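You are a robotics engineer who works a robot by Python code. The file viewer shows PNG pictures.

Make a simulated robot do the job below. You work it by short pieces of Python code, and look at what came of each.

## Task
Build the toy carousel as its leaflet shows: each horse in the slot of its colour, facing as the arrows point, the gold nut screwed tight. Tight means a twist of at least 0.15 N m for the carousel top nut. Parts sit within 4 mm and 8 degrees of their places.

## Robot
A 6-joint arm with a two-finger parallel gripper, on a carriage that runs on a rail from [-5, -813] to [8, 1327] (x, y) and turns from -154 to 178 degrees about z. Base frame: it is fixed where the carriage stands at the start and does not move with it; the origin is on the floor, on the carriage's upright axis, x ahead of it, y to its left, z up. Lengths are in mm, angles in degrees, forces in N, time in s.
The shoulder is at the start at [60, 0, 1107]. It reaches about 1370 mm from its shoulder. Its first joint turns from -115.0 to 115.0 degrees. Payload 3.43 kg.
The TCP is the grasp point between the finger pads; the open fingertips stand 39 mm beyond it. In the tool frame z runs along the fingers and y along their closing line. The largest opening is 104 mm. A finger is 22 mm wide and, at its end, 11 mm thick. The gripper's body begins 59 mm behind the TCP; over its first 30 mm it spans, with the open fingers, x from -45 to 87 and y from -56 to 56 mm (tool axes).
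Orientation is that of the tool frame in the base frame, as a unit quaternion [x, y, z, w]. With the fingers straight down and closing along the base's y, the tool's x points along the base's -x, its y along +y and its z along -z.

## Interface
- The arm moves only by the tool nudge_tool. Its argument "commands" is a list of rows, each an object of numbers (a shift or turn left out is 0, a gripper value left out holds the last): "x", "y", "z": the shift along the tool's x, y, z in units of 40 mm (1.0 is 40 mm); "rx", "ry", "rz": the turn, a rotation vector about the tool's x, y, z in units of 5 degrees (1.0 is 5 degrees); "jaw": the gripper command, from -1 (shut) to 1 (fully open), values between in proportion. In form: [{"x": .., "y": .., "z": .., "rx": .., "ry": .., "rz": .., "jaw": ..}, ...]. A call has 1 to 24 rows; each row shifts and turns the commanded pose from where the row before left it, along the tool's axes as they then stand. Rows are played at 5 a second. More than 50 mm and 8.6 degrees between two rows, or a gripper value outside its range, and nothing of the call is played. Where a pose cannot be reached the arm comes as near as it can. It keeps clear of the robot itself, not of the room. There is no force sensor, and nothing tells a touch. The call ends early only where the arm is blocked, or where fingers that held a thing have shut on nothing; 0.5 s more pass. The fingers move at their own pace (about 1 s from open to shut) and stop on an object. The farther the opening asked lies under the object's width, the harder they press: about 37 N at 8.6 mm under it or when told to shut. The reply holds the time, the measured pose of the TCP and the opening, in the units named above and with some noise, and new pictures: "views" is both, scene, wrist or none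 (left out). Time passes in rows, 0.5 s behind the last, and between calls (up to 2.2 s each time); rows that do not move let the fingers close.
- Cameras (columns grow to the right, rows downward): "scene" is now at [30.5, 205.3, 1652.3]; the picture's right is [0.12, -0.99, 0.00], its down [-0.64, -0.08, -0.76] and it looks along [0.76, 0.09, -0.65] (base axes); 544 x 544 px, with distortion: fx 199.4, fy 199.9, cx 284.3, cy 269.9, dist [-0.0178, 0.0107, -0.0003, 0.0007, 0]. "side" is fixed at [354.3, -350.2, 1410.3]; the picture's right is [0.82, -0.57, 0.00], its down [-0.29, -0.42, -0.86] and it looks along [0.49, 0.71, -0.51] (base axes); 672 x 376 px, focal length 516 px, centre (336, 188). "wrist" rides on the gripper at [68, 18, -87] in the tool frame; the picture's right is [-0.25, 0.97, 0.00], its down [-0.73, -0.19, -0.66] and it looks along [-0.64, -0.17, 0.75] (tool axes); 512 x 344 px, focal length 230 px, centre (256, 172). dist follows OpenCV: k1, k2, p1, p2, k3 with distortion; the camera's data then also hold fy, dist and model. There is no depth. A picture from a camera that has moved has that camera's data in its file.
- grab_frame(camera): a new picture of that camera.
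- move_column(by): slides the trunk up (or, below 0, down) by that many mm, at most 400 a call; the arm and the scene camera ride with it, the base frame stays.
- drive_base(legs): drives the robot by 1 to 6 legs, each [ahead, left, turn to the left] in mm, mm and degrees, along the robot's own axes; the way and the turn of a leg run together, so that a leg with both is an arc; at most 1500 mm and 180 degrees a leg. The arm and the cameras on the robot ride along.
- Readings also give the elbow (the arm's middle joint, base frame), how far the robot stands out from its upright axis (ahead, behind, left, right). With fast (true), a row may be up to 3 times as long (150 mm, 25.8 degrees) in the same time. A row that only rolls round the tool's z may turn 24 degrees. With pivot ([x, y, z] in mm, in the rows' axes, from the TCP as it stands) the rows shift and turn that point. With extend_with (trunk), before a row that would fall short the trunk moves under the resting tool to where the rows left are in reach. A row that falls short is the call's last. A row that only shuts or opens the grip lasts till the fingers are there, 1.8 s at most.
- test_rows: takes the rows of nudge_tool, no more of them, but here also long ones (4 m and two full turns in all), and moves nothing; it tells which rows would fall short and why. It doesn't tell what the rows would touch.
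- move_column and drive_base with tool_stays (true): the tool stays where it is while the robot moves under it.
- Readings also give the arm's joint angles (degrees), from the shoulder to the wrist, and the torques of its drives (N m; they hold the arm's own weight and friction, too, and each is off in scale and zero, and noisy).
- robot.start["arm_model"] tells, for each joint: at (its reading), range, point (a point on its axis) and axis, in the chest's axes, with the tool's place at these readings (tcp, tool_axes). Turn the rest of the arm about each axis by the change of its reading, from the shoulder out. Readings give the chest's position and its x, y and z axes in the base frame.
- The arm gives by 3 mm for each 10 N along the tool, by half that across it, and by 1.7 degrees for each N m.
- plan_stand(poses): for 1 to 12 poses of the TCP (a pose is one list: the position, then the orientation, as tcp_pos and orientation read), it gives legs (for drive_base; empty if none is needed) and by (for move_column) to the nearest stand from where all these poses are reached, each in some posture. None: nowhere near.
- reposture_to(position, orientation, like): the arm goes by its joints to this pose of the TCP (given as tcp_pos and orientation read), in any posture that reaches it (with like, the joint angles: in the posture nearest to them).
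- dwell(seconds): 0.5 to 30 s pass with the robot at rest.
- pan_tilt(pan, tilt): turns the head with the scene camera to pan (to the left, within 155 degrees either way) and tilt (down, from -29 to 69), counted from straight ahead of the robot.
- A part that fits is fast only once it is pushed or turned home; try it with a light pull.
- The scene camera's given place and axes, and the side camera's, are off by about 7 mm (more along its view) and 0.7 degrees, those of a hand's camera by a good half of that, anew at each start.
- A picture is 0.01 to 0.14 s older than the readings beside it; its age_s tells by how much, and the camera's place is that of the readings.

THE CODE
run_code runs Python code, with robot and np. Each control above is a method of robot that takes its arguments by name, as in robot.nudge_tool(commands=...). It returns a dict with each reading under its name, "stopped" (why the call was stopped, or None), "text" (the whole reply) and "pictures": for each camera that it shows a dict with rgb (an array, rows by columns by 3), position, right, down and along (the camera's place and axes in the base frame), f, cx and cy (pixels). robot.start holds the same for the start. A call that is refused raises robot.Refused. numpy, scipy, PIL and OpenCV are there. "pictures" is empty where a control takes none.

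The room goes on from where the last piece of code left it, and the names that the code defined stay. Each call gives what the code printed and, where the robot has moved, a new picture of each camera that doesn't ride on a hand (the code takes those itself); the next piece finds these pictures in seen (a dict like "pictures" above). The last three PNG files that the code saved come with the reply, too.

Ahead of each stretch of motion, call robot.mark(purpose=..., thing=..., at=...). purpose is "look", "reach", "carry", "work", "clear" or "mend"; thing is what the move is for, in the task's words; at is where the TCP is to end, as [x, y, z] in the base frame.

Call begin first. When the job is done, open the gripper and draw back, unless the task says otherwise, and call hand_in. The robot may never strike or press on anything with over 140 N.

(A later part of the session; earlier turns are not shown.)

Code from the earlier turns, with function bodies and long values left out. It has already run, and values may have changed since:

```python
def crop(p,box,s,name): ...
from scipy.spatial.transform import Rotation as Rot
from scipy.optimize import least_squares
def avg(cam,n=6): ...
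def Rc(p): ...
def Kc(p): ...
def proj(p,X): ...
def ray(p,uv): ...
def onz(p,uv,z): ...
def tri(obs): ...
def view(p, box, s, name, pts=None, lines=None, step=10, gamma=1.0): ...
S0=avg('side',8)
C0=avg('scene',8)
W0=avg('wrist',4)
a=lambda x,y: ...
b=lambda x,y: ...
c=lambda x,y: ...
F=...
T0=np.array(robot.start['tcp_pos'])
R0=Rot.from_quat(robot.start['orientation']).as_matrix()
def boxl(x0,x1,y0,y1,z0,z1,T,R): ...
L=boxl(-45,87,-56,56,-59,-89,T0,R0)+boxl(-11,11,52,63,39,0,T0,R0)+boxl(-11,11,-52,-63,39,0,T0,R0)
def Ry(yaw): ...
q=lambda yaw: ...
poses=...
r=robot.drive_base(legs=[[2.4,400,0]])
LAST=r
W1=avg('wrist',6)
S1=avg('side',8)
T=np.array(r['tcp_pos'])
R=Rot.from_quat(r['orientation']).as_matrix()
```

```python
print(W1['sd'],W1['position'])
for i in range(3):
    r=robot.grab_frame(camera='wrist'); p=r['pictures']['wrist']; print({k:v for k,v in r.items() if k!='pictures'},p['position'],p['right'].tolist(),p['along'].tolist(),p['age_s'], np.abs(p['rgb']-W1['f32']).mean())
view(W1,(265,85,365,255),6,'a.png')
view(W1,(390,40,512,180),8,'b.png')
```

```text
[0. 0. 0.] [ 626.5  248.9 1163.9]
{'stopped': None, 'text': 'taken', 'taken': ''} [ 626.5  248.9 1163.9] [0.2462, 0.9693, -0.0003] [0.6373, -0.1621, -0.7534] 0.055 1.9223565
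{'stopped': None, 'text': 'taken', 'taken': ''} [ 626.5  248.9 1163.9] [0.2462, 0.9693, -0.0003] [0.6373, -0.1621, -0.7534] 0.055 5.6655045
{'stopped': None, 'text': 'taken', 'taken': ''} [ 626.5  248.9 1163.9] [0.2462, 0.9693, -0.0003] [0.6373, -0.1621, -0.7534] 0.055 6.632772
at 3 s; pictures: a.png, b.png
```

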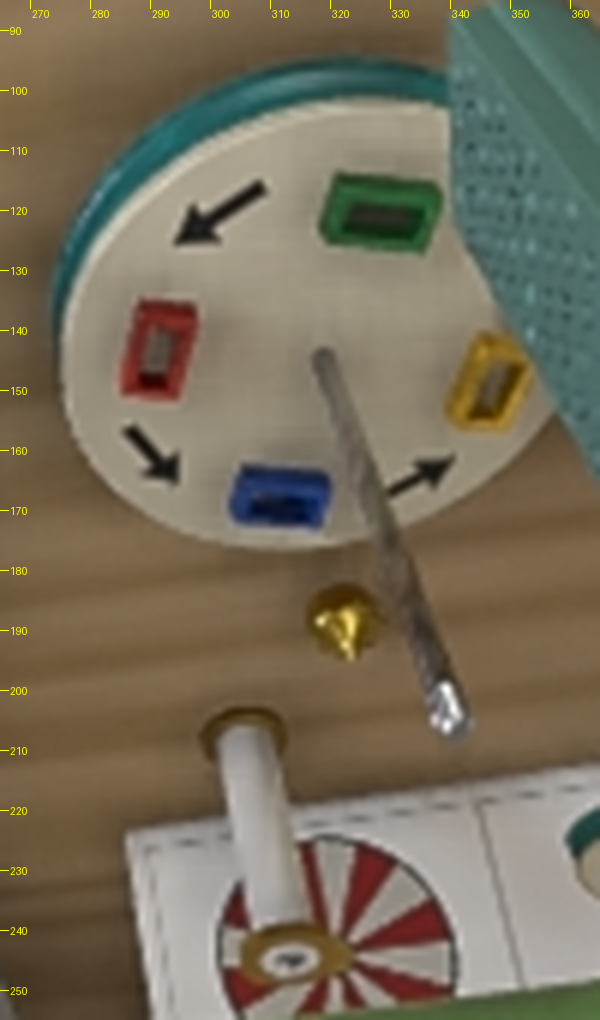

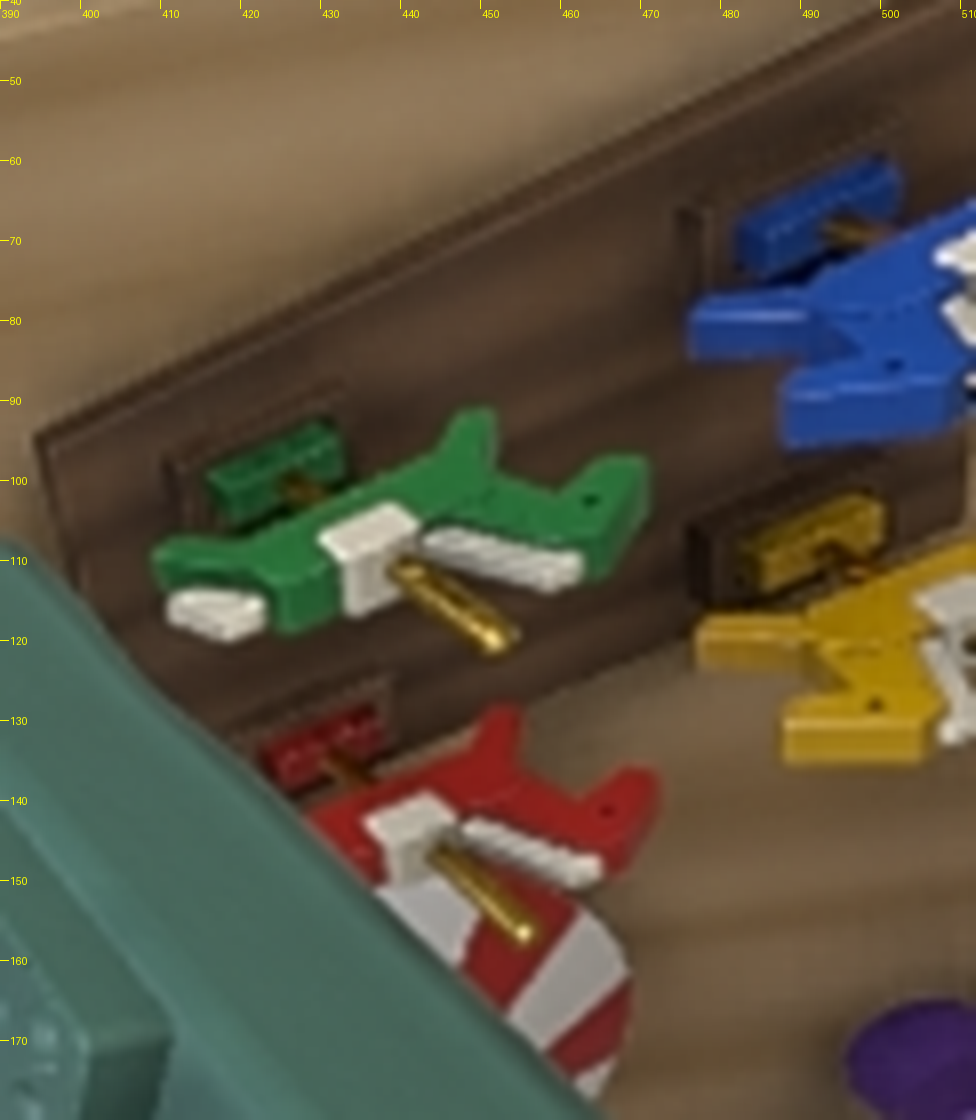

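```python
w=lambda x,y:(265+x/6,85+y/6)
sb=lambda x,y:(400+x/9,160+y/9)
print('coltop',tri([(S1,sb(635,222)),(W1,w(291,960))]))
print('rodtop',tri([(S0,F['rodtop'][0]),(W1,w(451,720))]))
print('rodbot',tri([(S0,F['rodbot'][0]),(W1,w(323,357))]))
for k,u in {'sg':(385,218),'sr':(160,355),'sb':(281,503),'sy':(493,385)}.items(): print(k,tri([(S0,F[k][0]),(W1,w(*u))]))
from scipy.interpolate import CubicSpline
CMD={'p':np.array([694.4,229.8,1077.2]),'R':Ry(0.4),'gap':104.}
HIST=[]
def jaw(g): return float(np.clip(g/52.-1,-1,1))
def mkrows(ps,Rs,gs=None):
    rows=[];p=CMD['p'].copy();R=CMD['R'].copy()
    for i,(pn,Rn) in enumerate(zip(ps,Rs)):
        d=R.T@(pn-p)/40; rv=Rot.from_matrix(R.T@Rn).as_rotvec(degrees=True)/5
        row={k:float(v) for k,v in zip(['x','y','z','rx','ry','rz'],list(d)+list(rv)) if abs(v)>1e-7}
        if gs is not None and gs[i] is not None: row['jaw']=jaw(gs[i])
        if not row: row={'x':0.0}
        rows.append(row);p=pn;R=Rn
    return rows
def path(pts,rad=30):
    pts=[np.array(x,float) for x in pts]; out=[pts[0]]
    for i in range(1,len(pts)-1):
        a,b,c_=pts[i-1],pts[i],pts[i+1]
        l1=np.linalg.norm(b-a);l2=np.linalg.norm(c_-b); rr=min(rad,l1*.5,l2*.5)
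        A=b+(a-b)/l1*rr;B=b+(c_-b)/l2*rr
        for t in np.linspace(0,1,12): out.append((1-t)**2*A+2*t*(1-t)*b+t*t*B)
    out.append(pts[-1]); out=np.array(out)
    s=np.r_[0,np.cumsum(np.linalg.norm(np.diff(out,axis=0),axis=1))]
    return out,s
def plan(p,R=None,via=(),gap=None,step=40,rad=30,rspan=(0,1),dyaw=None,rstep=8.2,nmin=1):
    out,s=path([CMD['p']]+list(via)+[p],rad); L=s[-1]
    R=CMD['R'] if R is None else R
    rv=Rot.from_matrix(R@CMD['R'].T).as_rotvec(degrees=True)
    ang=np.linalg.norm(rv)
    u=np.linspace(0,1,401); fr=np.clip((u-rspan[0])/(rspan[1]-rspan[0]),0,1)
    cost=np.r_[0,np.cumsum(np.maximum(np.diff(u)*L/step,np.diff(fr)*ang/rstep)+1e-9)]
    tot=cost[-1]; n=max(nmin,int(np.ceil(tot+1)) if tot>1 else 1)
    wts=np.ones(n)
    if n>2: wts[0]=wts[-1]=.5
    t=np.cumsum(wts)/wts.sum()*tot
    uu=np.interp(t,cost,u)
    ps=[np.array([np.interp(x*L,s,out[:,k]) for k in range(3)]) if L>0 else out[-1] for x in uu]
    Rs=[Rot.from_rotvec(rv*np.interp(x,u,fr),degrees=True).as_matrix()@CMD['R'] for x in uu]
    gs=None if gap is None else [gap]*n
    return ps,Rs,gs
def play(ps,Rs,gs=None,test=True):
    global LAST
    for i in range(0,len(ps),24):
        rows=mkrows(ps[i:i+24],Rs[i:i+24],None if gs is None else gs[i:i+24])
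        r=robot.nudge_tool(commands=rows); LAST=r
        CMD['p']=np.array(ps[i:i+24][-1]);CMD['R']=Rs[i:i+24][-1]
        Rm=Rot.from_quat(r['orientation']).as_matrix()
        e=np.array(r['tcp_pos'])-CMD['p']; er=Rot.from_matrix(Rm@CMD['R'].T).as_rotvec(degrees=True)
        HIST.append(dict(p=CMD['p'].copy(),R=CMD['R'].copy(),r={k:v for k,v in r.items() if k!='pictures'}))
        print('t',r['time_s'],'n',len(rows),'cmd',CMD['p'],'err',e,er,'gap',r['finger_gap'],'\n  q',r['joint angles'],'tau',r['joint torques'],'chest',r['chest position'])
        if r['stopped']: print('STOPPED',r['text']); break
    return r
def go(*a,**k): return play(*plan(*a,**k))
WV={}
def snap(name,n=6):
    p=avg('wrist',n); p['cmd_p']=CMD['p'].copy(); p['cmd_R']=CMD['R'].copy(); p['tcp']=np.array(LAST['tcp_pos']); p['gap']=LAST['finger_gap']
    WV[name]=p
    print(name,'cam in cmd tool',(p['position']-CMD['p'])@CMD['R'], 'rot',Rot.from_matrix((Rc(p)@CMD['R']).T@RCT0).as_rotvec(degrees=True))
    return p
RCT0=Rot.from_matrix(Rc(W0)@R0).as_matrix()
W1['cmd_p']=CMD['p'].copy();W1['cmd_R']=CMD['R'].copy();W1['tcp']=np.array(LAST['tcp_pos']);W1['gap']=104;WV['w1']=W1
pl=plan([900,255,1025])
print(robot.test_rows(commands=mkrows(*pl))['text'])
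robot.mark(purpose='reach',thing='carousel column',at=[900,255,1025])
play(*pl)
W2=snap('w2'); S2=avg('side',6)
view(W2,(0,0,512,344),2.5,'a.png',step=20)
```

```text
coltop (array([1121.99,  259.98,  870.49]), [array([ 0.51, -1.36]), array([-0.43, -1.3 ])])
rodtop (array([900.61, 303.69, 945.78]), [array([ 0.22, -0.4 ]), array([-0.14, -0.55])])
rodbot (array([904.74, 305.63, 786.46]), [array([ 0.51, -0.48]), array([-0.03, -0.71])])
sg (array([853.63, 325.83, 794.91]), [array([ 0.25, -0.19]), array([ 0.02, -0.34])])
sr (array([883.6 , 253.66, 798.25]), [array([ 0.19, -0.18]), array([-0.01, -0.25])])
sb (array([954.49, 285.26, 798.29]), [array([ 0.34, -0.41]), array([-0.06, -0.5 ])])
sy (array([921.61, 356.32, 798.32]), [array([ 0.17, -0.18]), array([-0.01, -0.25])])
every row is in reach
t 4.6 n 7 cmd [ 900.  255. 1025.] err [-1.8  0.3  2.2] [-0.    0.11  0.06] gap 104.1 
  q [9.6, 44.6, 0.0, 95.6, 0.0, 39.9, -9.6] tau [4.17, -54.05, 2.51, -13.77, -0.62, -0.12, 0.87] chest [3.0, 390.5, 1106.5]
w2 cam in cmd tool [ 69.47  18.19 -89.7 ] rot [-0.03  0.11  0.17]
at 5 s; pictures: scene, side, a.png
```

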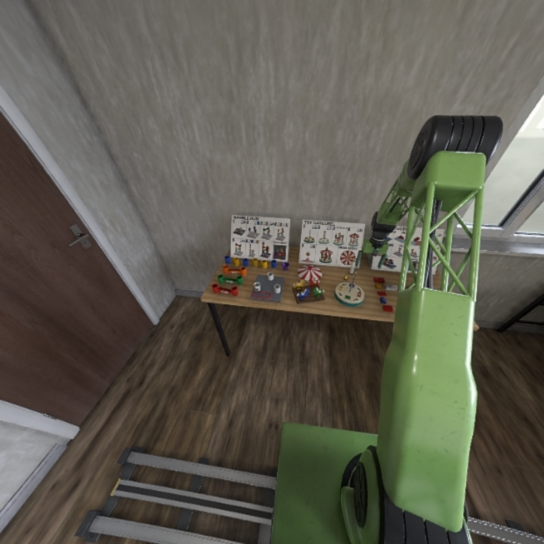

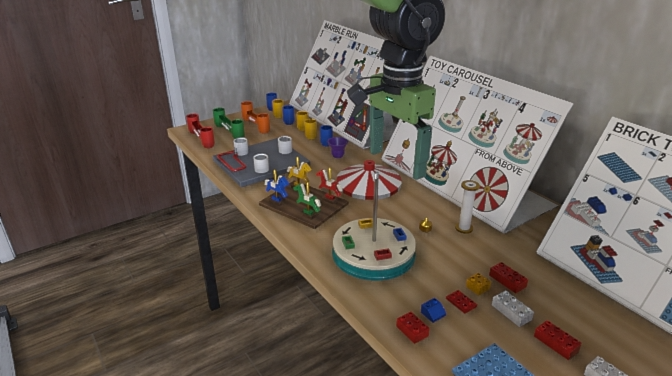

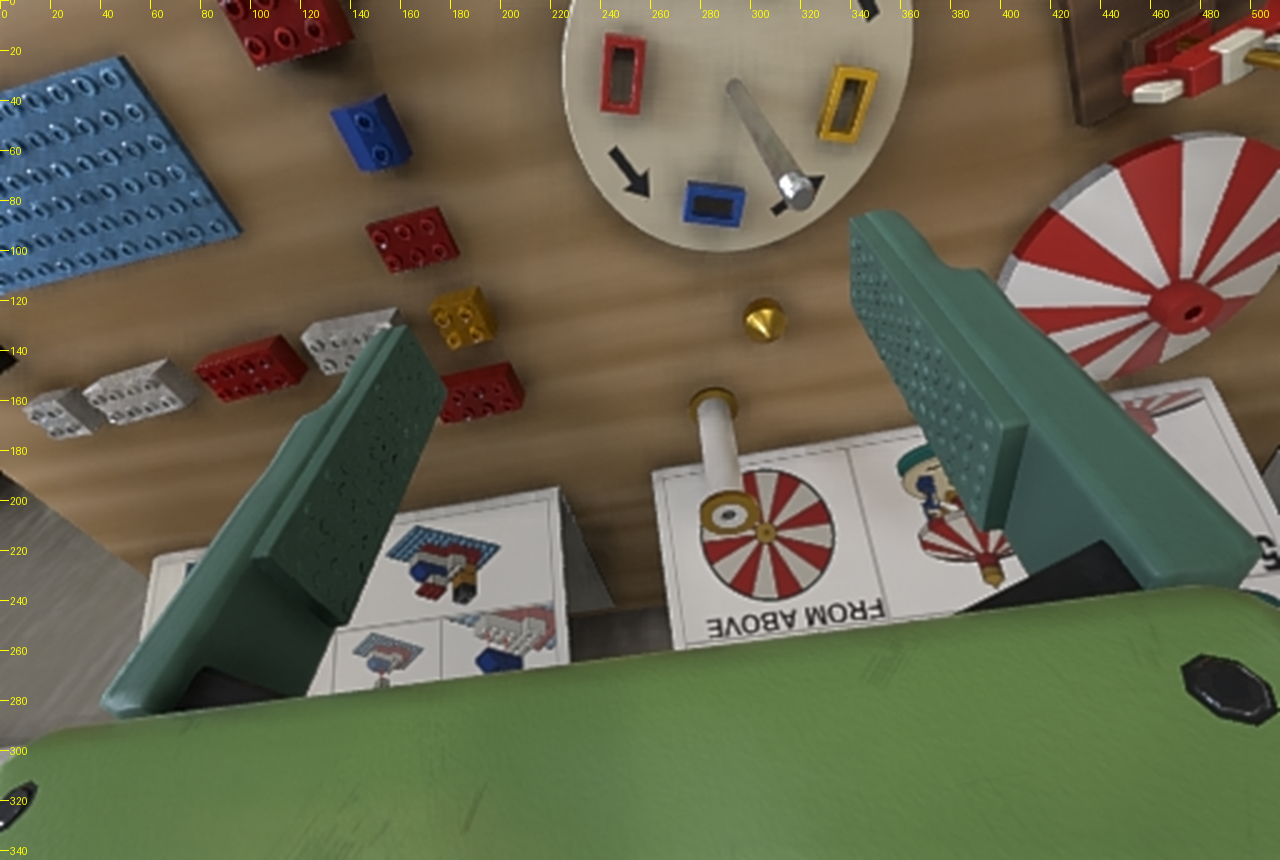

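```python
view(W2,(220,0,370,145),8,'a.png')
view(W2,(265,145,340,245),11,'b.png')
# finger pad outline by the given camera data
def toolcam(p): 
    return dict(p,position=np.array([68.3,18.6,-87.3]),right=RCT0[0],down=RCT0[1],along=RCT0[2])
L=[np.array([[11,s*52,39],[-11,s*52,39],[-11,s*52,-12],[11,s*52,-12],[11,s*52,39]]) for s in (1,-1)]
view(toolcam(W2),(90,70,430,270),4,'c.png',lines=L,step=20)
```

```text
at 5 s; pictures: a.png, b.png, c.png
```

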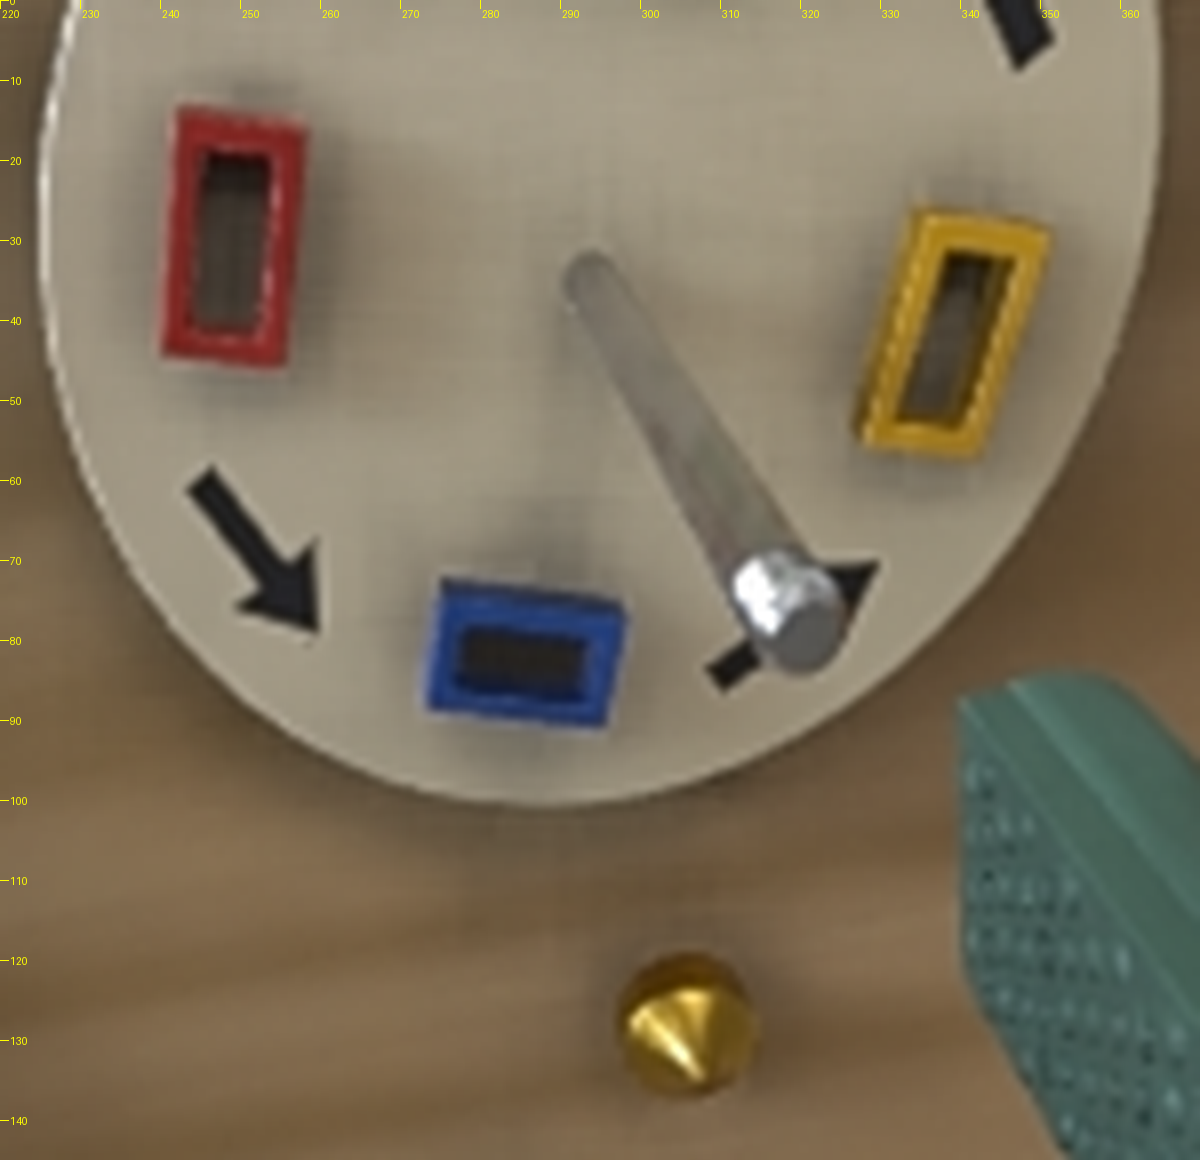

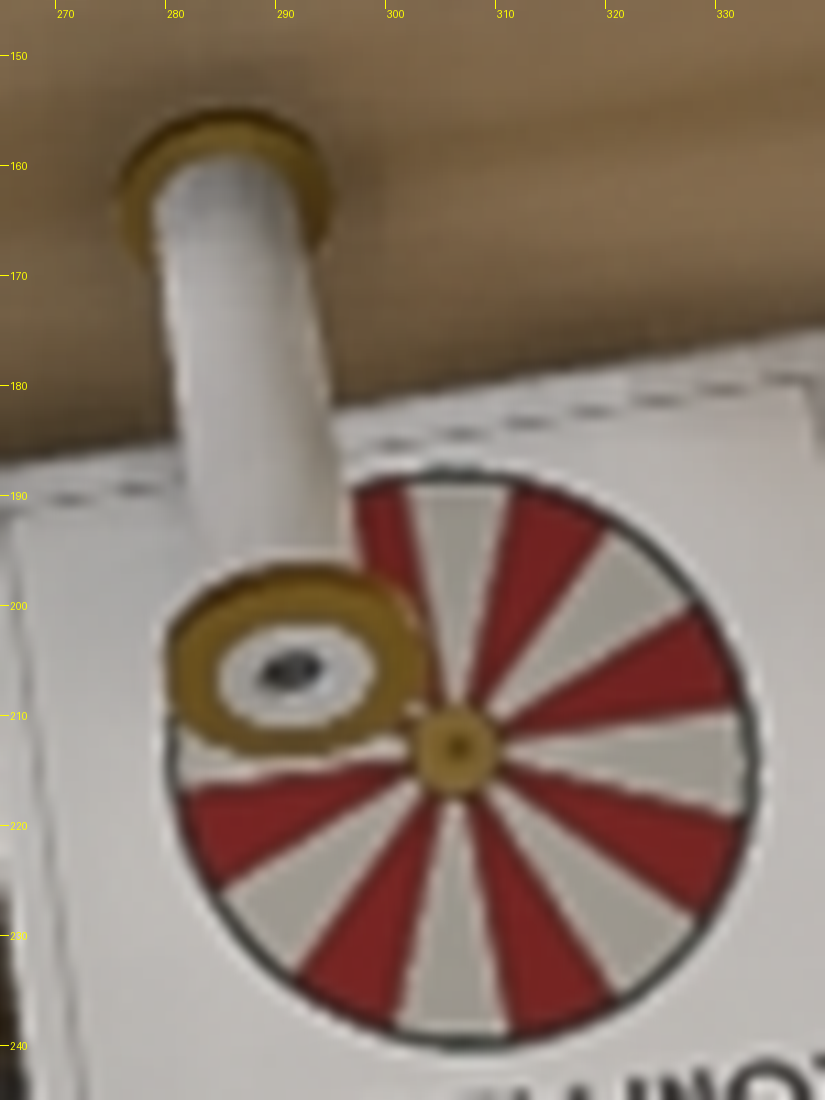

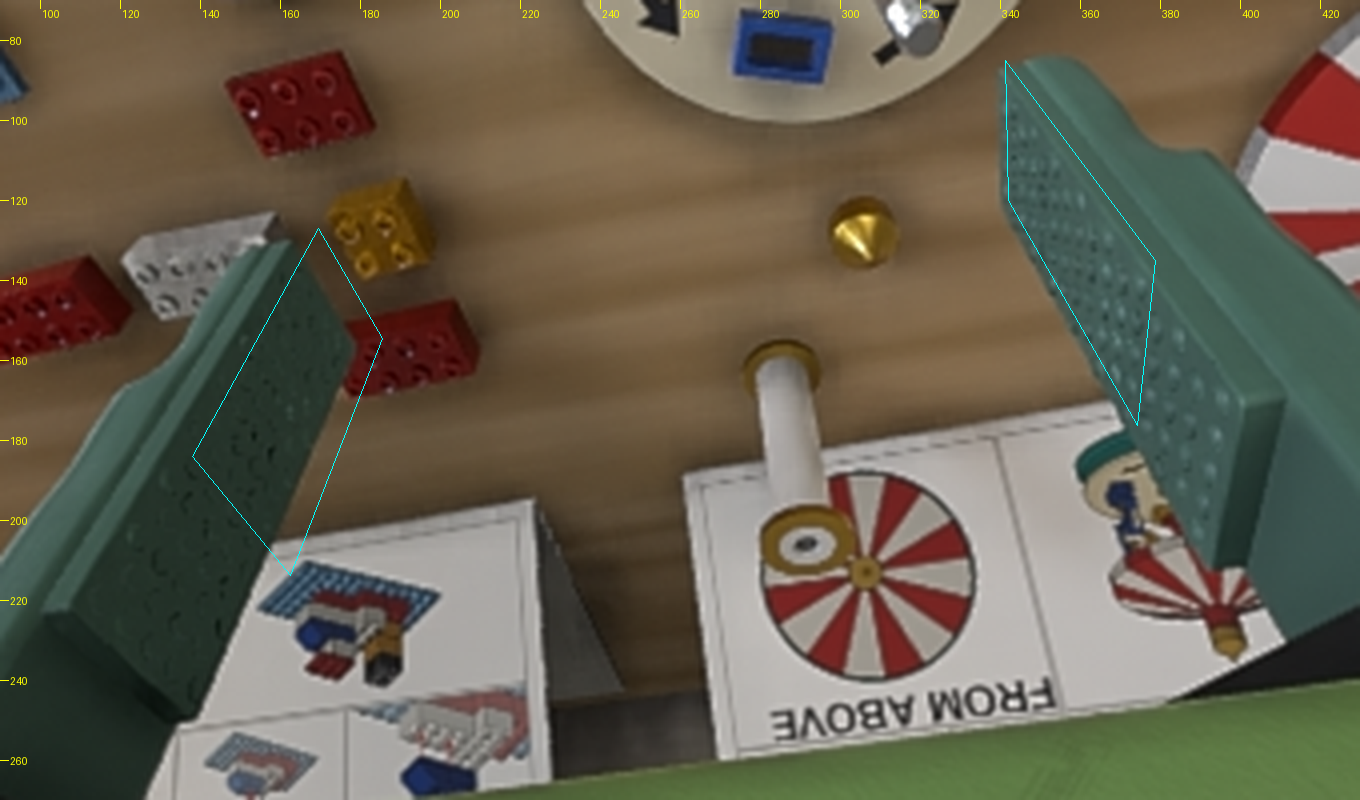

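```python
Wm=dict(W2); Wm['f32']=(W0['f32']+W1['f32']+W2['f32'])/3; Wm['rgb']=Wm['f32'].astype(np.uint8)
view(W2,(330,78,420,220),8,'a.png',gamma=.8)
view(W1,(95,120,190,260),8,'b.png',gamma=.55)
view(W1,(280,105,360,215),11,'c.png',gamma=.8)
```

```text
at 5 s; pictures: a.png, b.png, c.png
```

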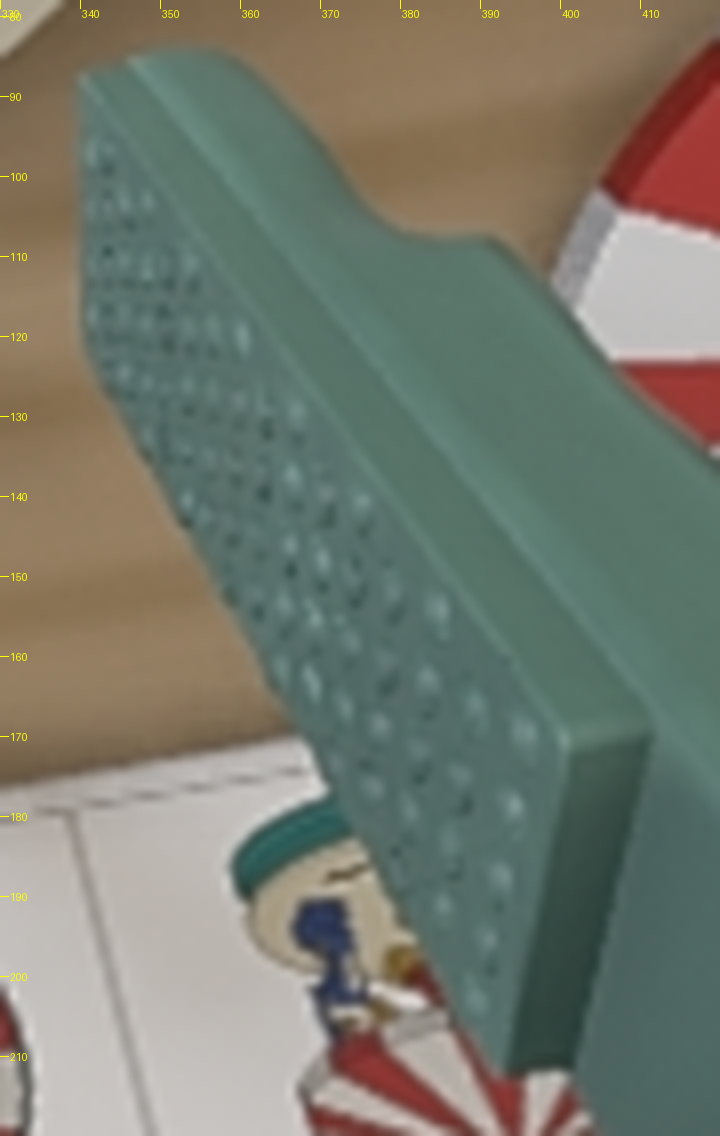

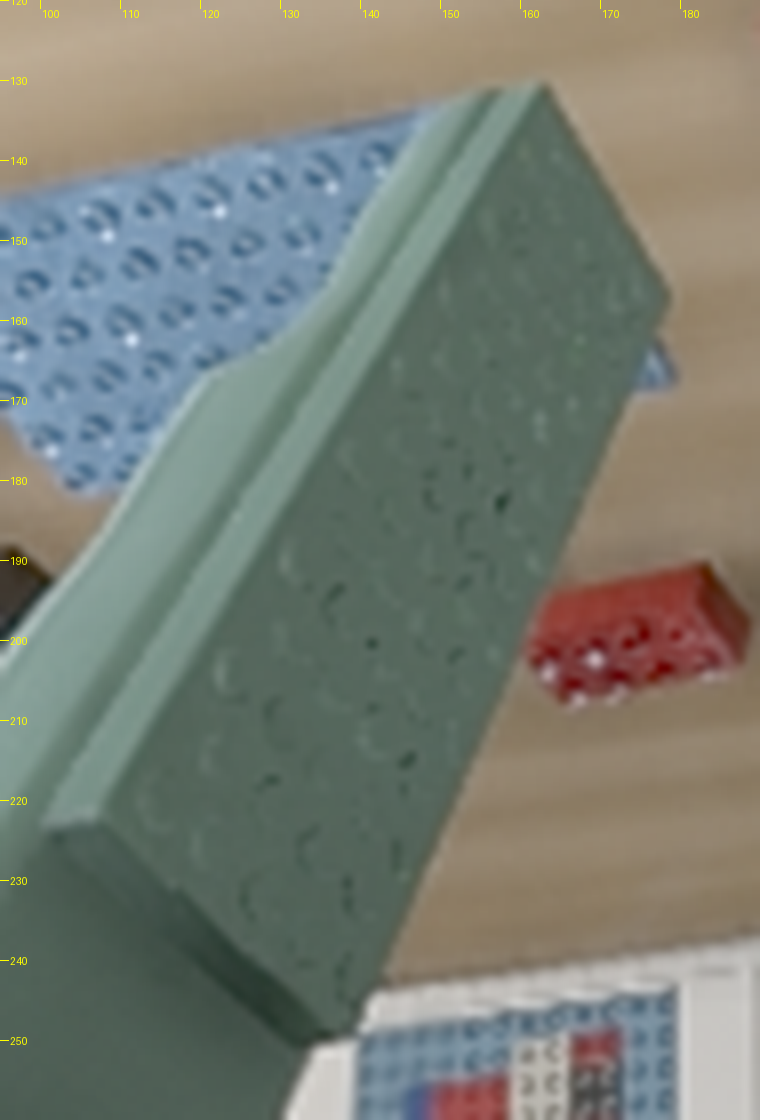

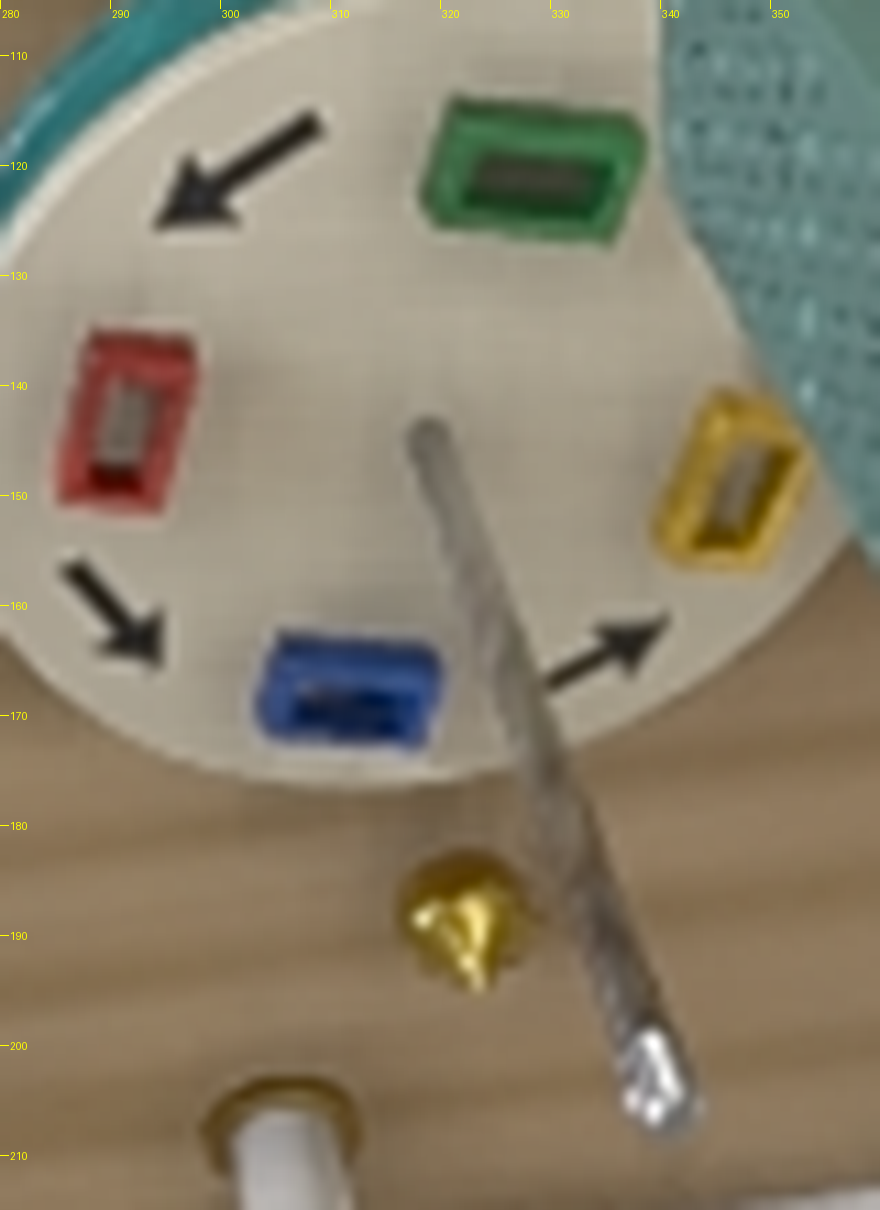

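```python
fa=lambda x,y:(330+x/8,78+y/8); fb=lambda x,y:(95+x/8,120+y/8)
PADUV=np.array([fa(77,74),fa(83,350),fa(567,744),fa(504,1079),fb(546,82),fb(673,297),fb(101,820),fb(352,1038)])
PADS=np.array([[1,1,1],[-1,1,1],[1,1,0],[-1,1,0],[1,-1,1],[-1,-1,1],[1,-1,0],[-1,-1,0]])
PT0=np.array([68.2,18.4,-87.2])
def mount(m):
    Rm=RCT0@Rot.from_rotvec(m[3:6],degrees=True).as_matrix().T
    return dict(position=PT0+m[:3],right=Rm[0],down=Rm[1],along=Rm[2],f=229.9,cx=256.,cy=172.)
def padres(m,g):
    X=np.c_[PADS[:,0]*g[0],PADS[:,1]*g[1],np.where(PADS[:,2],g[2],g[3])]
    return np.r_[((proj(mount(m),X)-PADUV)/.4).ravel(),m[:3]/3,m[3:6]/.4,(g[0]-11)/1,(g[1]-52.3)/.5,(g[2]-38.7)/.6]
s=least_squares(lambda x:padres(x[:6],x[6:]),np.r_[np.zeros(6),11,52,39,-35])
print(s.x,s.fun, np.sqrt(np.diag(np.linalg.inv(s.jac.T@s.jac))))
M=s.x[:6]; G=s.x[6:]
def toolpose(p):
    Rt=Rot.from_matrix(Rc(p).T@RCT0).as_matrix(); t=p['position']-Rt@PT0
    return .5*(t+p['tcp']),Rt
def wcam(p,m=None,d=None,pose=None):
    m=M if m is None else m
    t,Rt=toolpose(p) if pose is None else pose
    d=p.get('d',np.zeros(6)) if d is None else d
    t=t+d[:3];Rt=Rot.from_rotvec(d[3:],degrees=True).as_matrix()@Rt
    c_=mount(m); o=dict(p); o.update(position=t+Rt@c_['position'],right=Rt@c_['right'],down=Rt@c_['down'],along=Rt@c_['along'],t=t,Rt=Rt); return o
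def tcam(p): 
    o=dict(p); o.update(mount(M)); return o
def fcam(p,d):
    Rr=Rot.from_rotvec(d[3:],degrees=True).as_matrix(); o=dict(p)
    o.update(position=p['position']+d[:3],right=Rr@p['right'],down=Rr@p['down'],along=Rr@p['along']); return o
w1=lambda x,y:(280+x/11,105+y/11); w2=lambda x,y:(220+x/8,y/8); w2b=lambda x,y:(265+x/11,145+y/11)
OBS={'rodtop':{'w1':w1(665,1115),'w2':w2(805,636),'S':a(396,163)},
'rodbot':{'w1':w1(428,438),'w2':w2(590,282),'S':a(379,633)},
'sr':{'w1':w1(127,439),'w2':w2(233,245),'S':a(440,716)},
'sb':{'w1':w1(352,711),'w2':w2(524,663),'S':a(559,578)},
'sy':{'w1':w1(746,496),'w2':w2(956,342),'S':a(322,500)},
'sg':{'w1':w1(539,185),'S':a(198,635)},
'arr1':{'w1':w1(166,670),'w2':w2(321,635),'S':a(610,673)},
'arr1t':{'w1':w1(70,566),'w2':w2(199,477),'S':a(561,730)},
'arr2':{'w1':w1(672,617),'w2':w2(881,561),'S':a(428,509)},
'arr0':{'w1':w1(151,229),'S':a(325,767)},
'coltop':{'w1':w(291,960),'w2':w2b(296,675),'S':sb(635,222)},
'leafc':{'w1':w(125,831),'w2':(90+683/4,70+474/4),'S':sb(935,660)},
'nuttip':{'w1':w1(480,990),'w2':w2(704,1084),'S':sb(238,520)},
}
PADOBS=[]
def BA(extra=None,verbose=True):
    global M,G,DS,PTS
    vs=sorted({v for o in OBS.values() for v in o if v!='S'}); ks=list(OBS)
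    X0=[]
    for k in ks:
        X0.append(tri([((S0 if v=='S' else wcam(WV[v])),uv) for v,uv in OBS[k].items()])[0])
    def un(x): return x[:6],x[6:10],x[10:16],x[16:16+6*len(vs)].reshape(-1,6),x[16+6*len(vs):].reshape(-1,3)
    idx={v:[i for i,k in enumerate(ks) if v in OBS[k]] for v in vs+['S']}
    uvs={v:np.array([OBS[ks[i]][v] for i in idx[v]]) for v in idx}
    def res(x):
        m,g,ds,dv,X=un(x); out=[]
        cams={v:wcam(WV[v],m,d) for v,d in zip(vs,dv)}; cams['S']=fcam(S0,ds)
        for v in idx: out.append(((proj(cams[v],X[idx[v]])-uvs[v])/.35).ravel())
        out+= [padres(m,g),ds[:3]/8,ds[3:]/.6,(dv/[.6,.6,.6,.1,.1,.1]).ravel()]
        P=dict(zip(ks,X))
        out.append((P['rodtop']-P['rodbot'])[:2]/.2)
        out.append(np.diff([P[k][2] for k in ['sr','sb','sy','sg']])/.2)
        out.append(np.diff([P[k][2] for k in ['arr0','arr1','arr2','arr1t','rodbot']])/.3)
        if extra: out.append(extra(P))
        return np.concatenate(out)
    s=least_squares(res,np.r_[M,G,np.zeros(6+6*len(vs)),np.ravel(X0)],loss='soft_l1',f_scale=2)
    M,G,DS,dv,X=un(s.x); PTS=dict(zip(ks,X))
    sd=un(np.sqrt(np.diag(np.linalg.inv(s.jac.T@s.jac))))
    for v,d in zip(vs,dv): WV[v]['d']=d
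    print('M',M,'+-',sd[0],'G',G,'DS',DS,'rms',np.sqrt(np.mean(s.fun**2)))
    for v,d in zip(vs,dv): print(v,d,'tool-cmd',wcam(WV[v])['t']-WV[v]['cmd_p'],'maxres',np.abs(proj(wcam(WV[v]),X[idx[v]])-uvs[v]).max())
    if verbose:
        for k,x,e in zip(ks,X,sd[4]): print(k,x,e)
BA()
def circ(c_,r,z,n=49): 
    t=np.linspace(0,2*np.pi,n); return np.c_[c_[0]+r*np.cos(t),c_[1]+r*np.sin(t),np.full(n,z)]
ct=PTS['coltop']
L=[circ(ct,20,ct[2]),circ(ct,12,ct[2]),circ(ct,4.5,ct[2]),circ(ct,20,750)]
view(fcam(S1,DS),(440,170,500,240),12,'a.png',lines=L)
view(wcam(W2),(265,145,340,225),11,'b.png',lines=L)
```

```text
[ -2.01   2.51   2.73   0.02   0.45  -0.08  10.45  52.55  38.59 -30.26] [ 0.81  0.58  0.7  -0.59  0.11 -0.51 -1.22  0.   -0.12 -0.1  -0.36 -1.    0.61 -0.43 -0.19  1.9  -0.67  0.84  0.91  0.06  1.11 -0.2  -0.55  0.49
 -0.18] [0.62 0.4  1.24 0.11 0.15 0.13 0.12 0.46 0.59 0.85]
M [-2.    2.55  2.8   0.04  0.43 -0.07] +- [0.64 0.34 1.27 0.09 0.12 0.11] G [ 10.46  52.53  38.59 -30.25] DS [-2.48  4.69 -1.48  0.37  0.14 -0.26] rms 0.4965588900175398
w1 [-0.05 -0.02  0.01 -0.05  0.   -0.04] tool-cmd [0.13 0.45 0.04] maxres 0.4900295874585936
w2 [ 0.06 -0.   -0.    0.02 -0.01  0.06] tool-cmd [-1.58 -0.04  2.28] maxres 0.2164393372069071
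rodtop [896.87 304.99 948.09] [1.15 0.67 1.79]
rodbot [896.86 305.03 794.4 ] [1.16 0.71 2.36]
sr [877.56 254.78 804.28] [1.14 0.76 2.3 ]
sb [947.03 285.72 804.28] [1.43 0.85 2.3 ]
sy [915.78 355.88 804.27] [1.31 0.97 2.31]
sg [845.92 324.03 804.26] [1.22 0.94 2.31]
arr1 [937.76 253.46 794.29] [1.39 0.85 2.36]
arr1t [908.86 240.42 794.38] [1.26 0.82 2.35]
arr2 [948.39 345.85 794.34] [1.45 0.98 2.36]
arr0 [845.24 264.63 794.33] [1.22 0.88 2.37]
coltop [1115.97  261.61  870.94] [2.72 1.04 2.49]
leafc [1171.97  199.01  760.1 ] [3.07 1.31 3.16]
nuttip [1043.24  307.19  791.61] [2.24 1.11 2.87]
at 5 s; pictures: a.png, b.png
```

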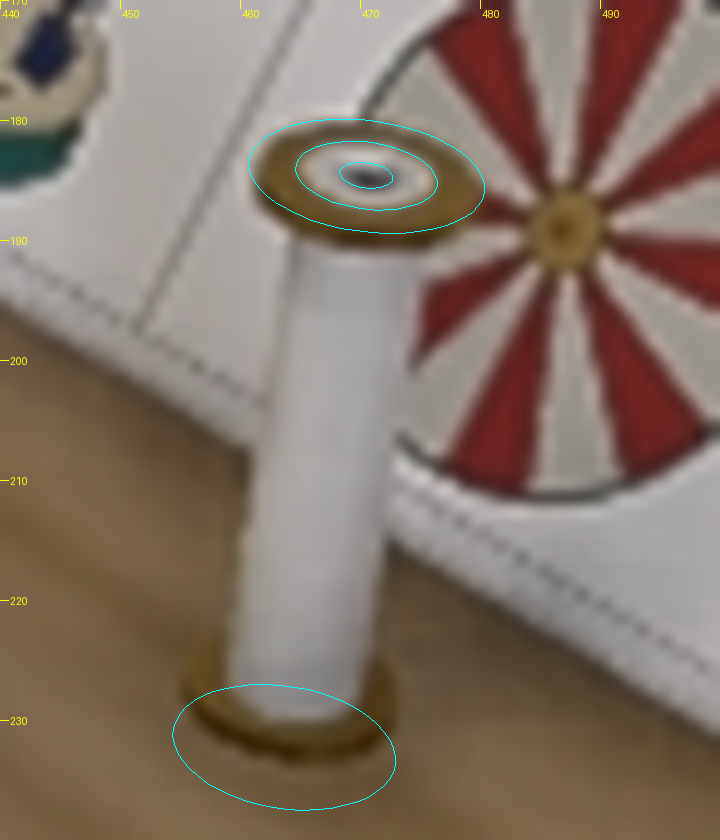

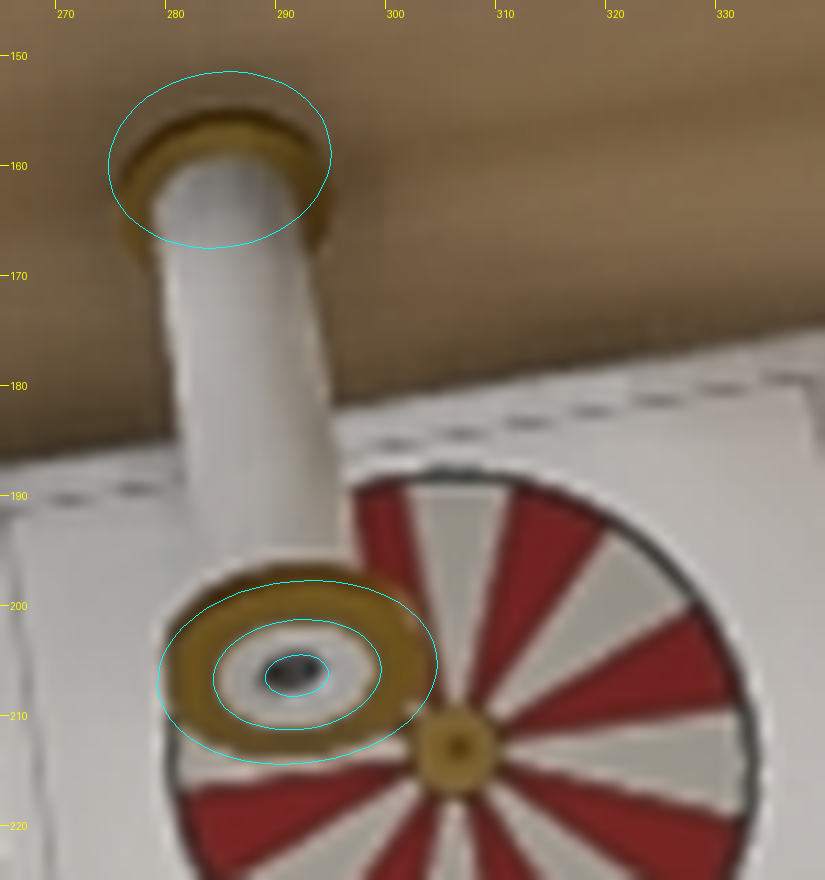

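```python
pl=plan([1117,261.6,922],via=[[1110,261.6,975]],gap=64,rad=40)
print(robot.test_rows(commands=mkrows(*pl)+[{'z':0.9}])['text'])
robot.mark(purpose='reach',thing='carousel column',at=[1117,261.6,922])
play(*pl)
W3=snap('w3'); S3=avg('side',6)
L=[circ(ct,19,ct[2]),circ(ct,11,ct[2]),circ(ct,4.5,ct[2]),circ(ct,19,760)]
view(wcam(W3),(0,0,512,344),2.5,'a.png',step=20,lines=L)
view(wcam(W3),(200,20,310,160),8,'b.png',lines=L)
view(fcam(S3,DS),(420,120,540,240),8,'c.png',lines=L)
```

```text
every row is in reach
t 6.7 n 8 cmd [1117.   261.6  922. ] err [2.1 1.1 1.1] [-0.    0.11  0.06] gap 64.3 
  q [7.4, 66.2, 0.0, 55.9, 0.0, 58.0, -7.3] tau [3.75, -70.15, 2.43, -16.57, -0.6, -0.28, 0.91] chest [3.0, 390.5, 1106.5]
w3 cam in cmd tool [ 66.37  19.26 -88.3 ] rot [-0.06  0.12  0.06]
at 7 s; pictures: scene, side, a.png, b.png, c.png
```

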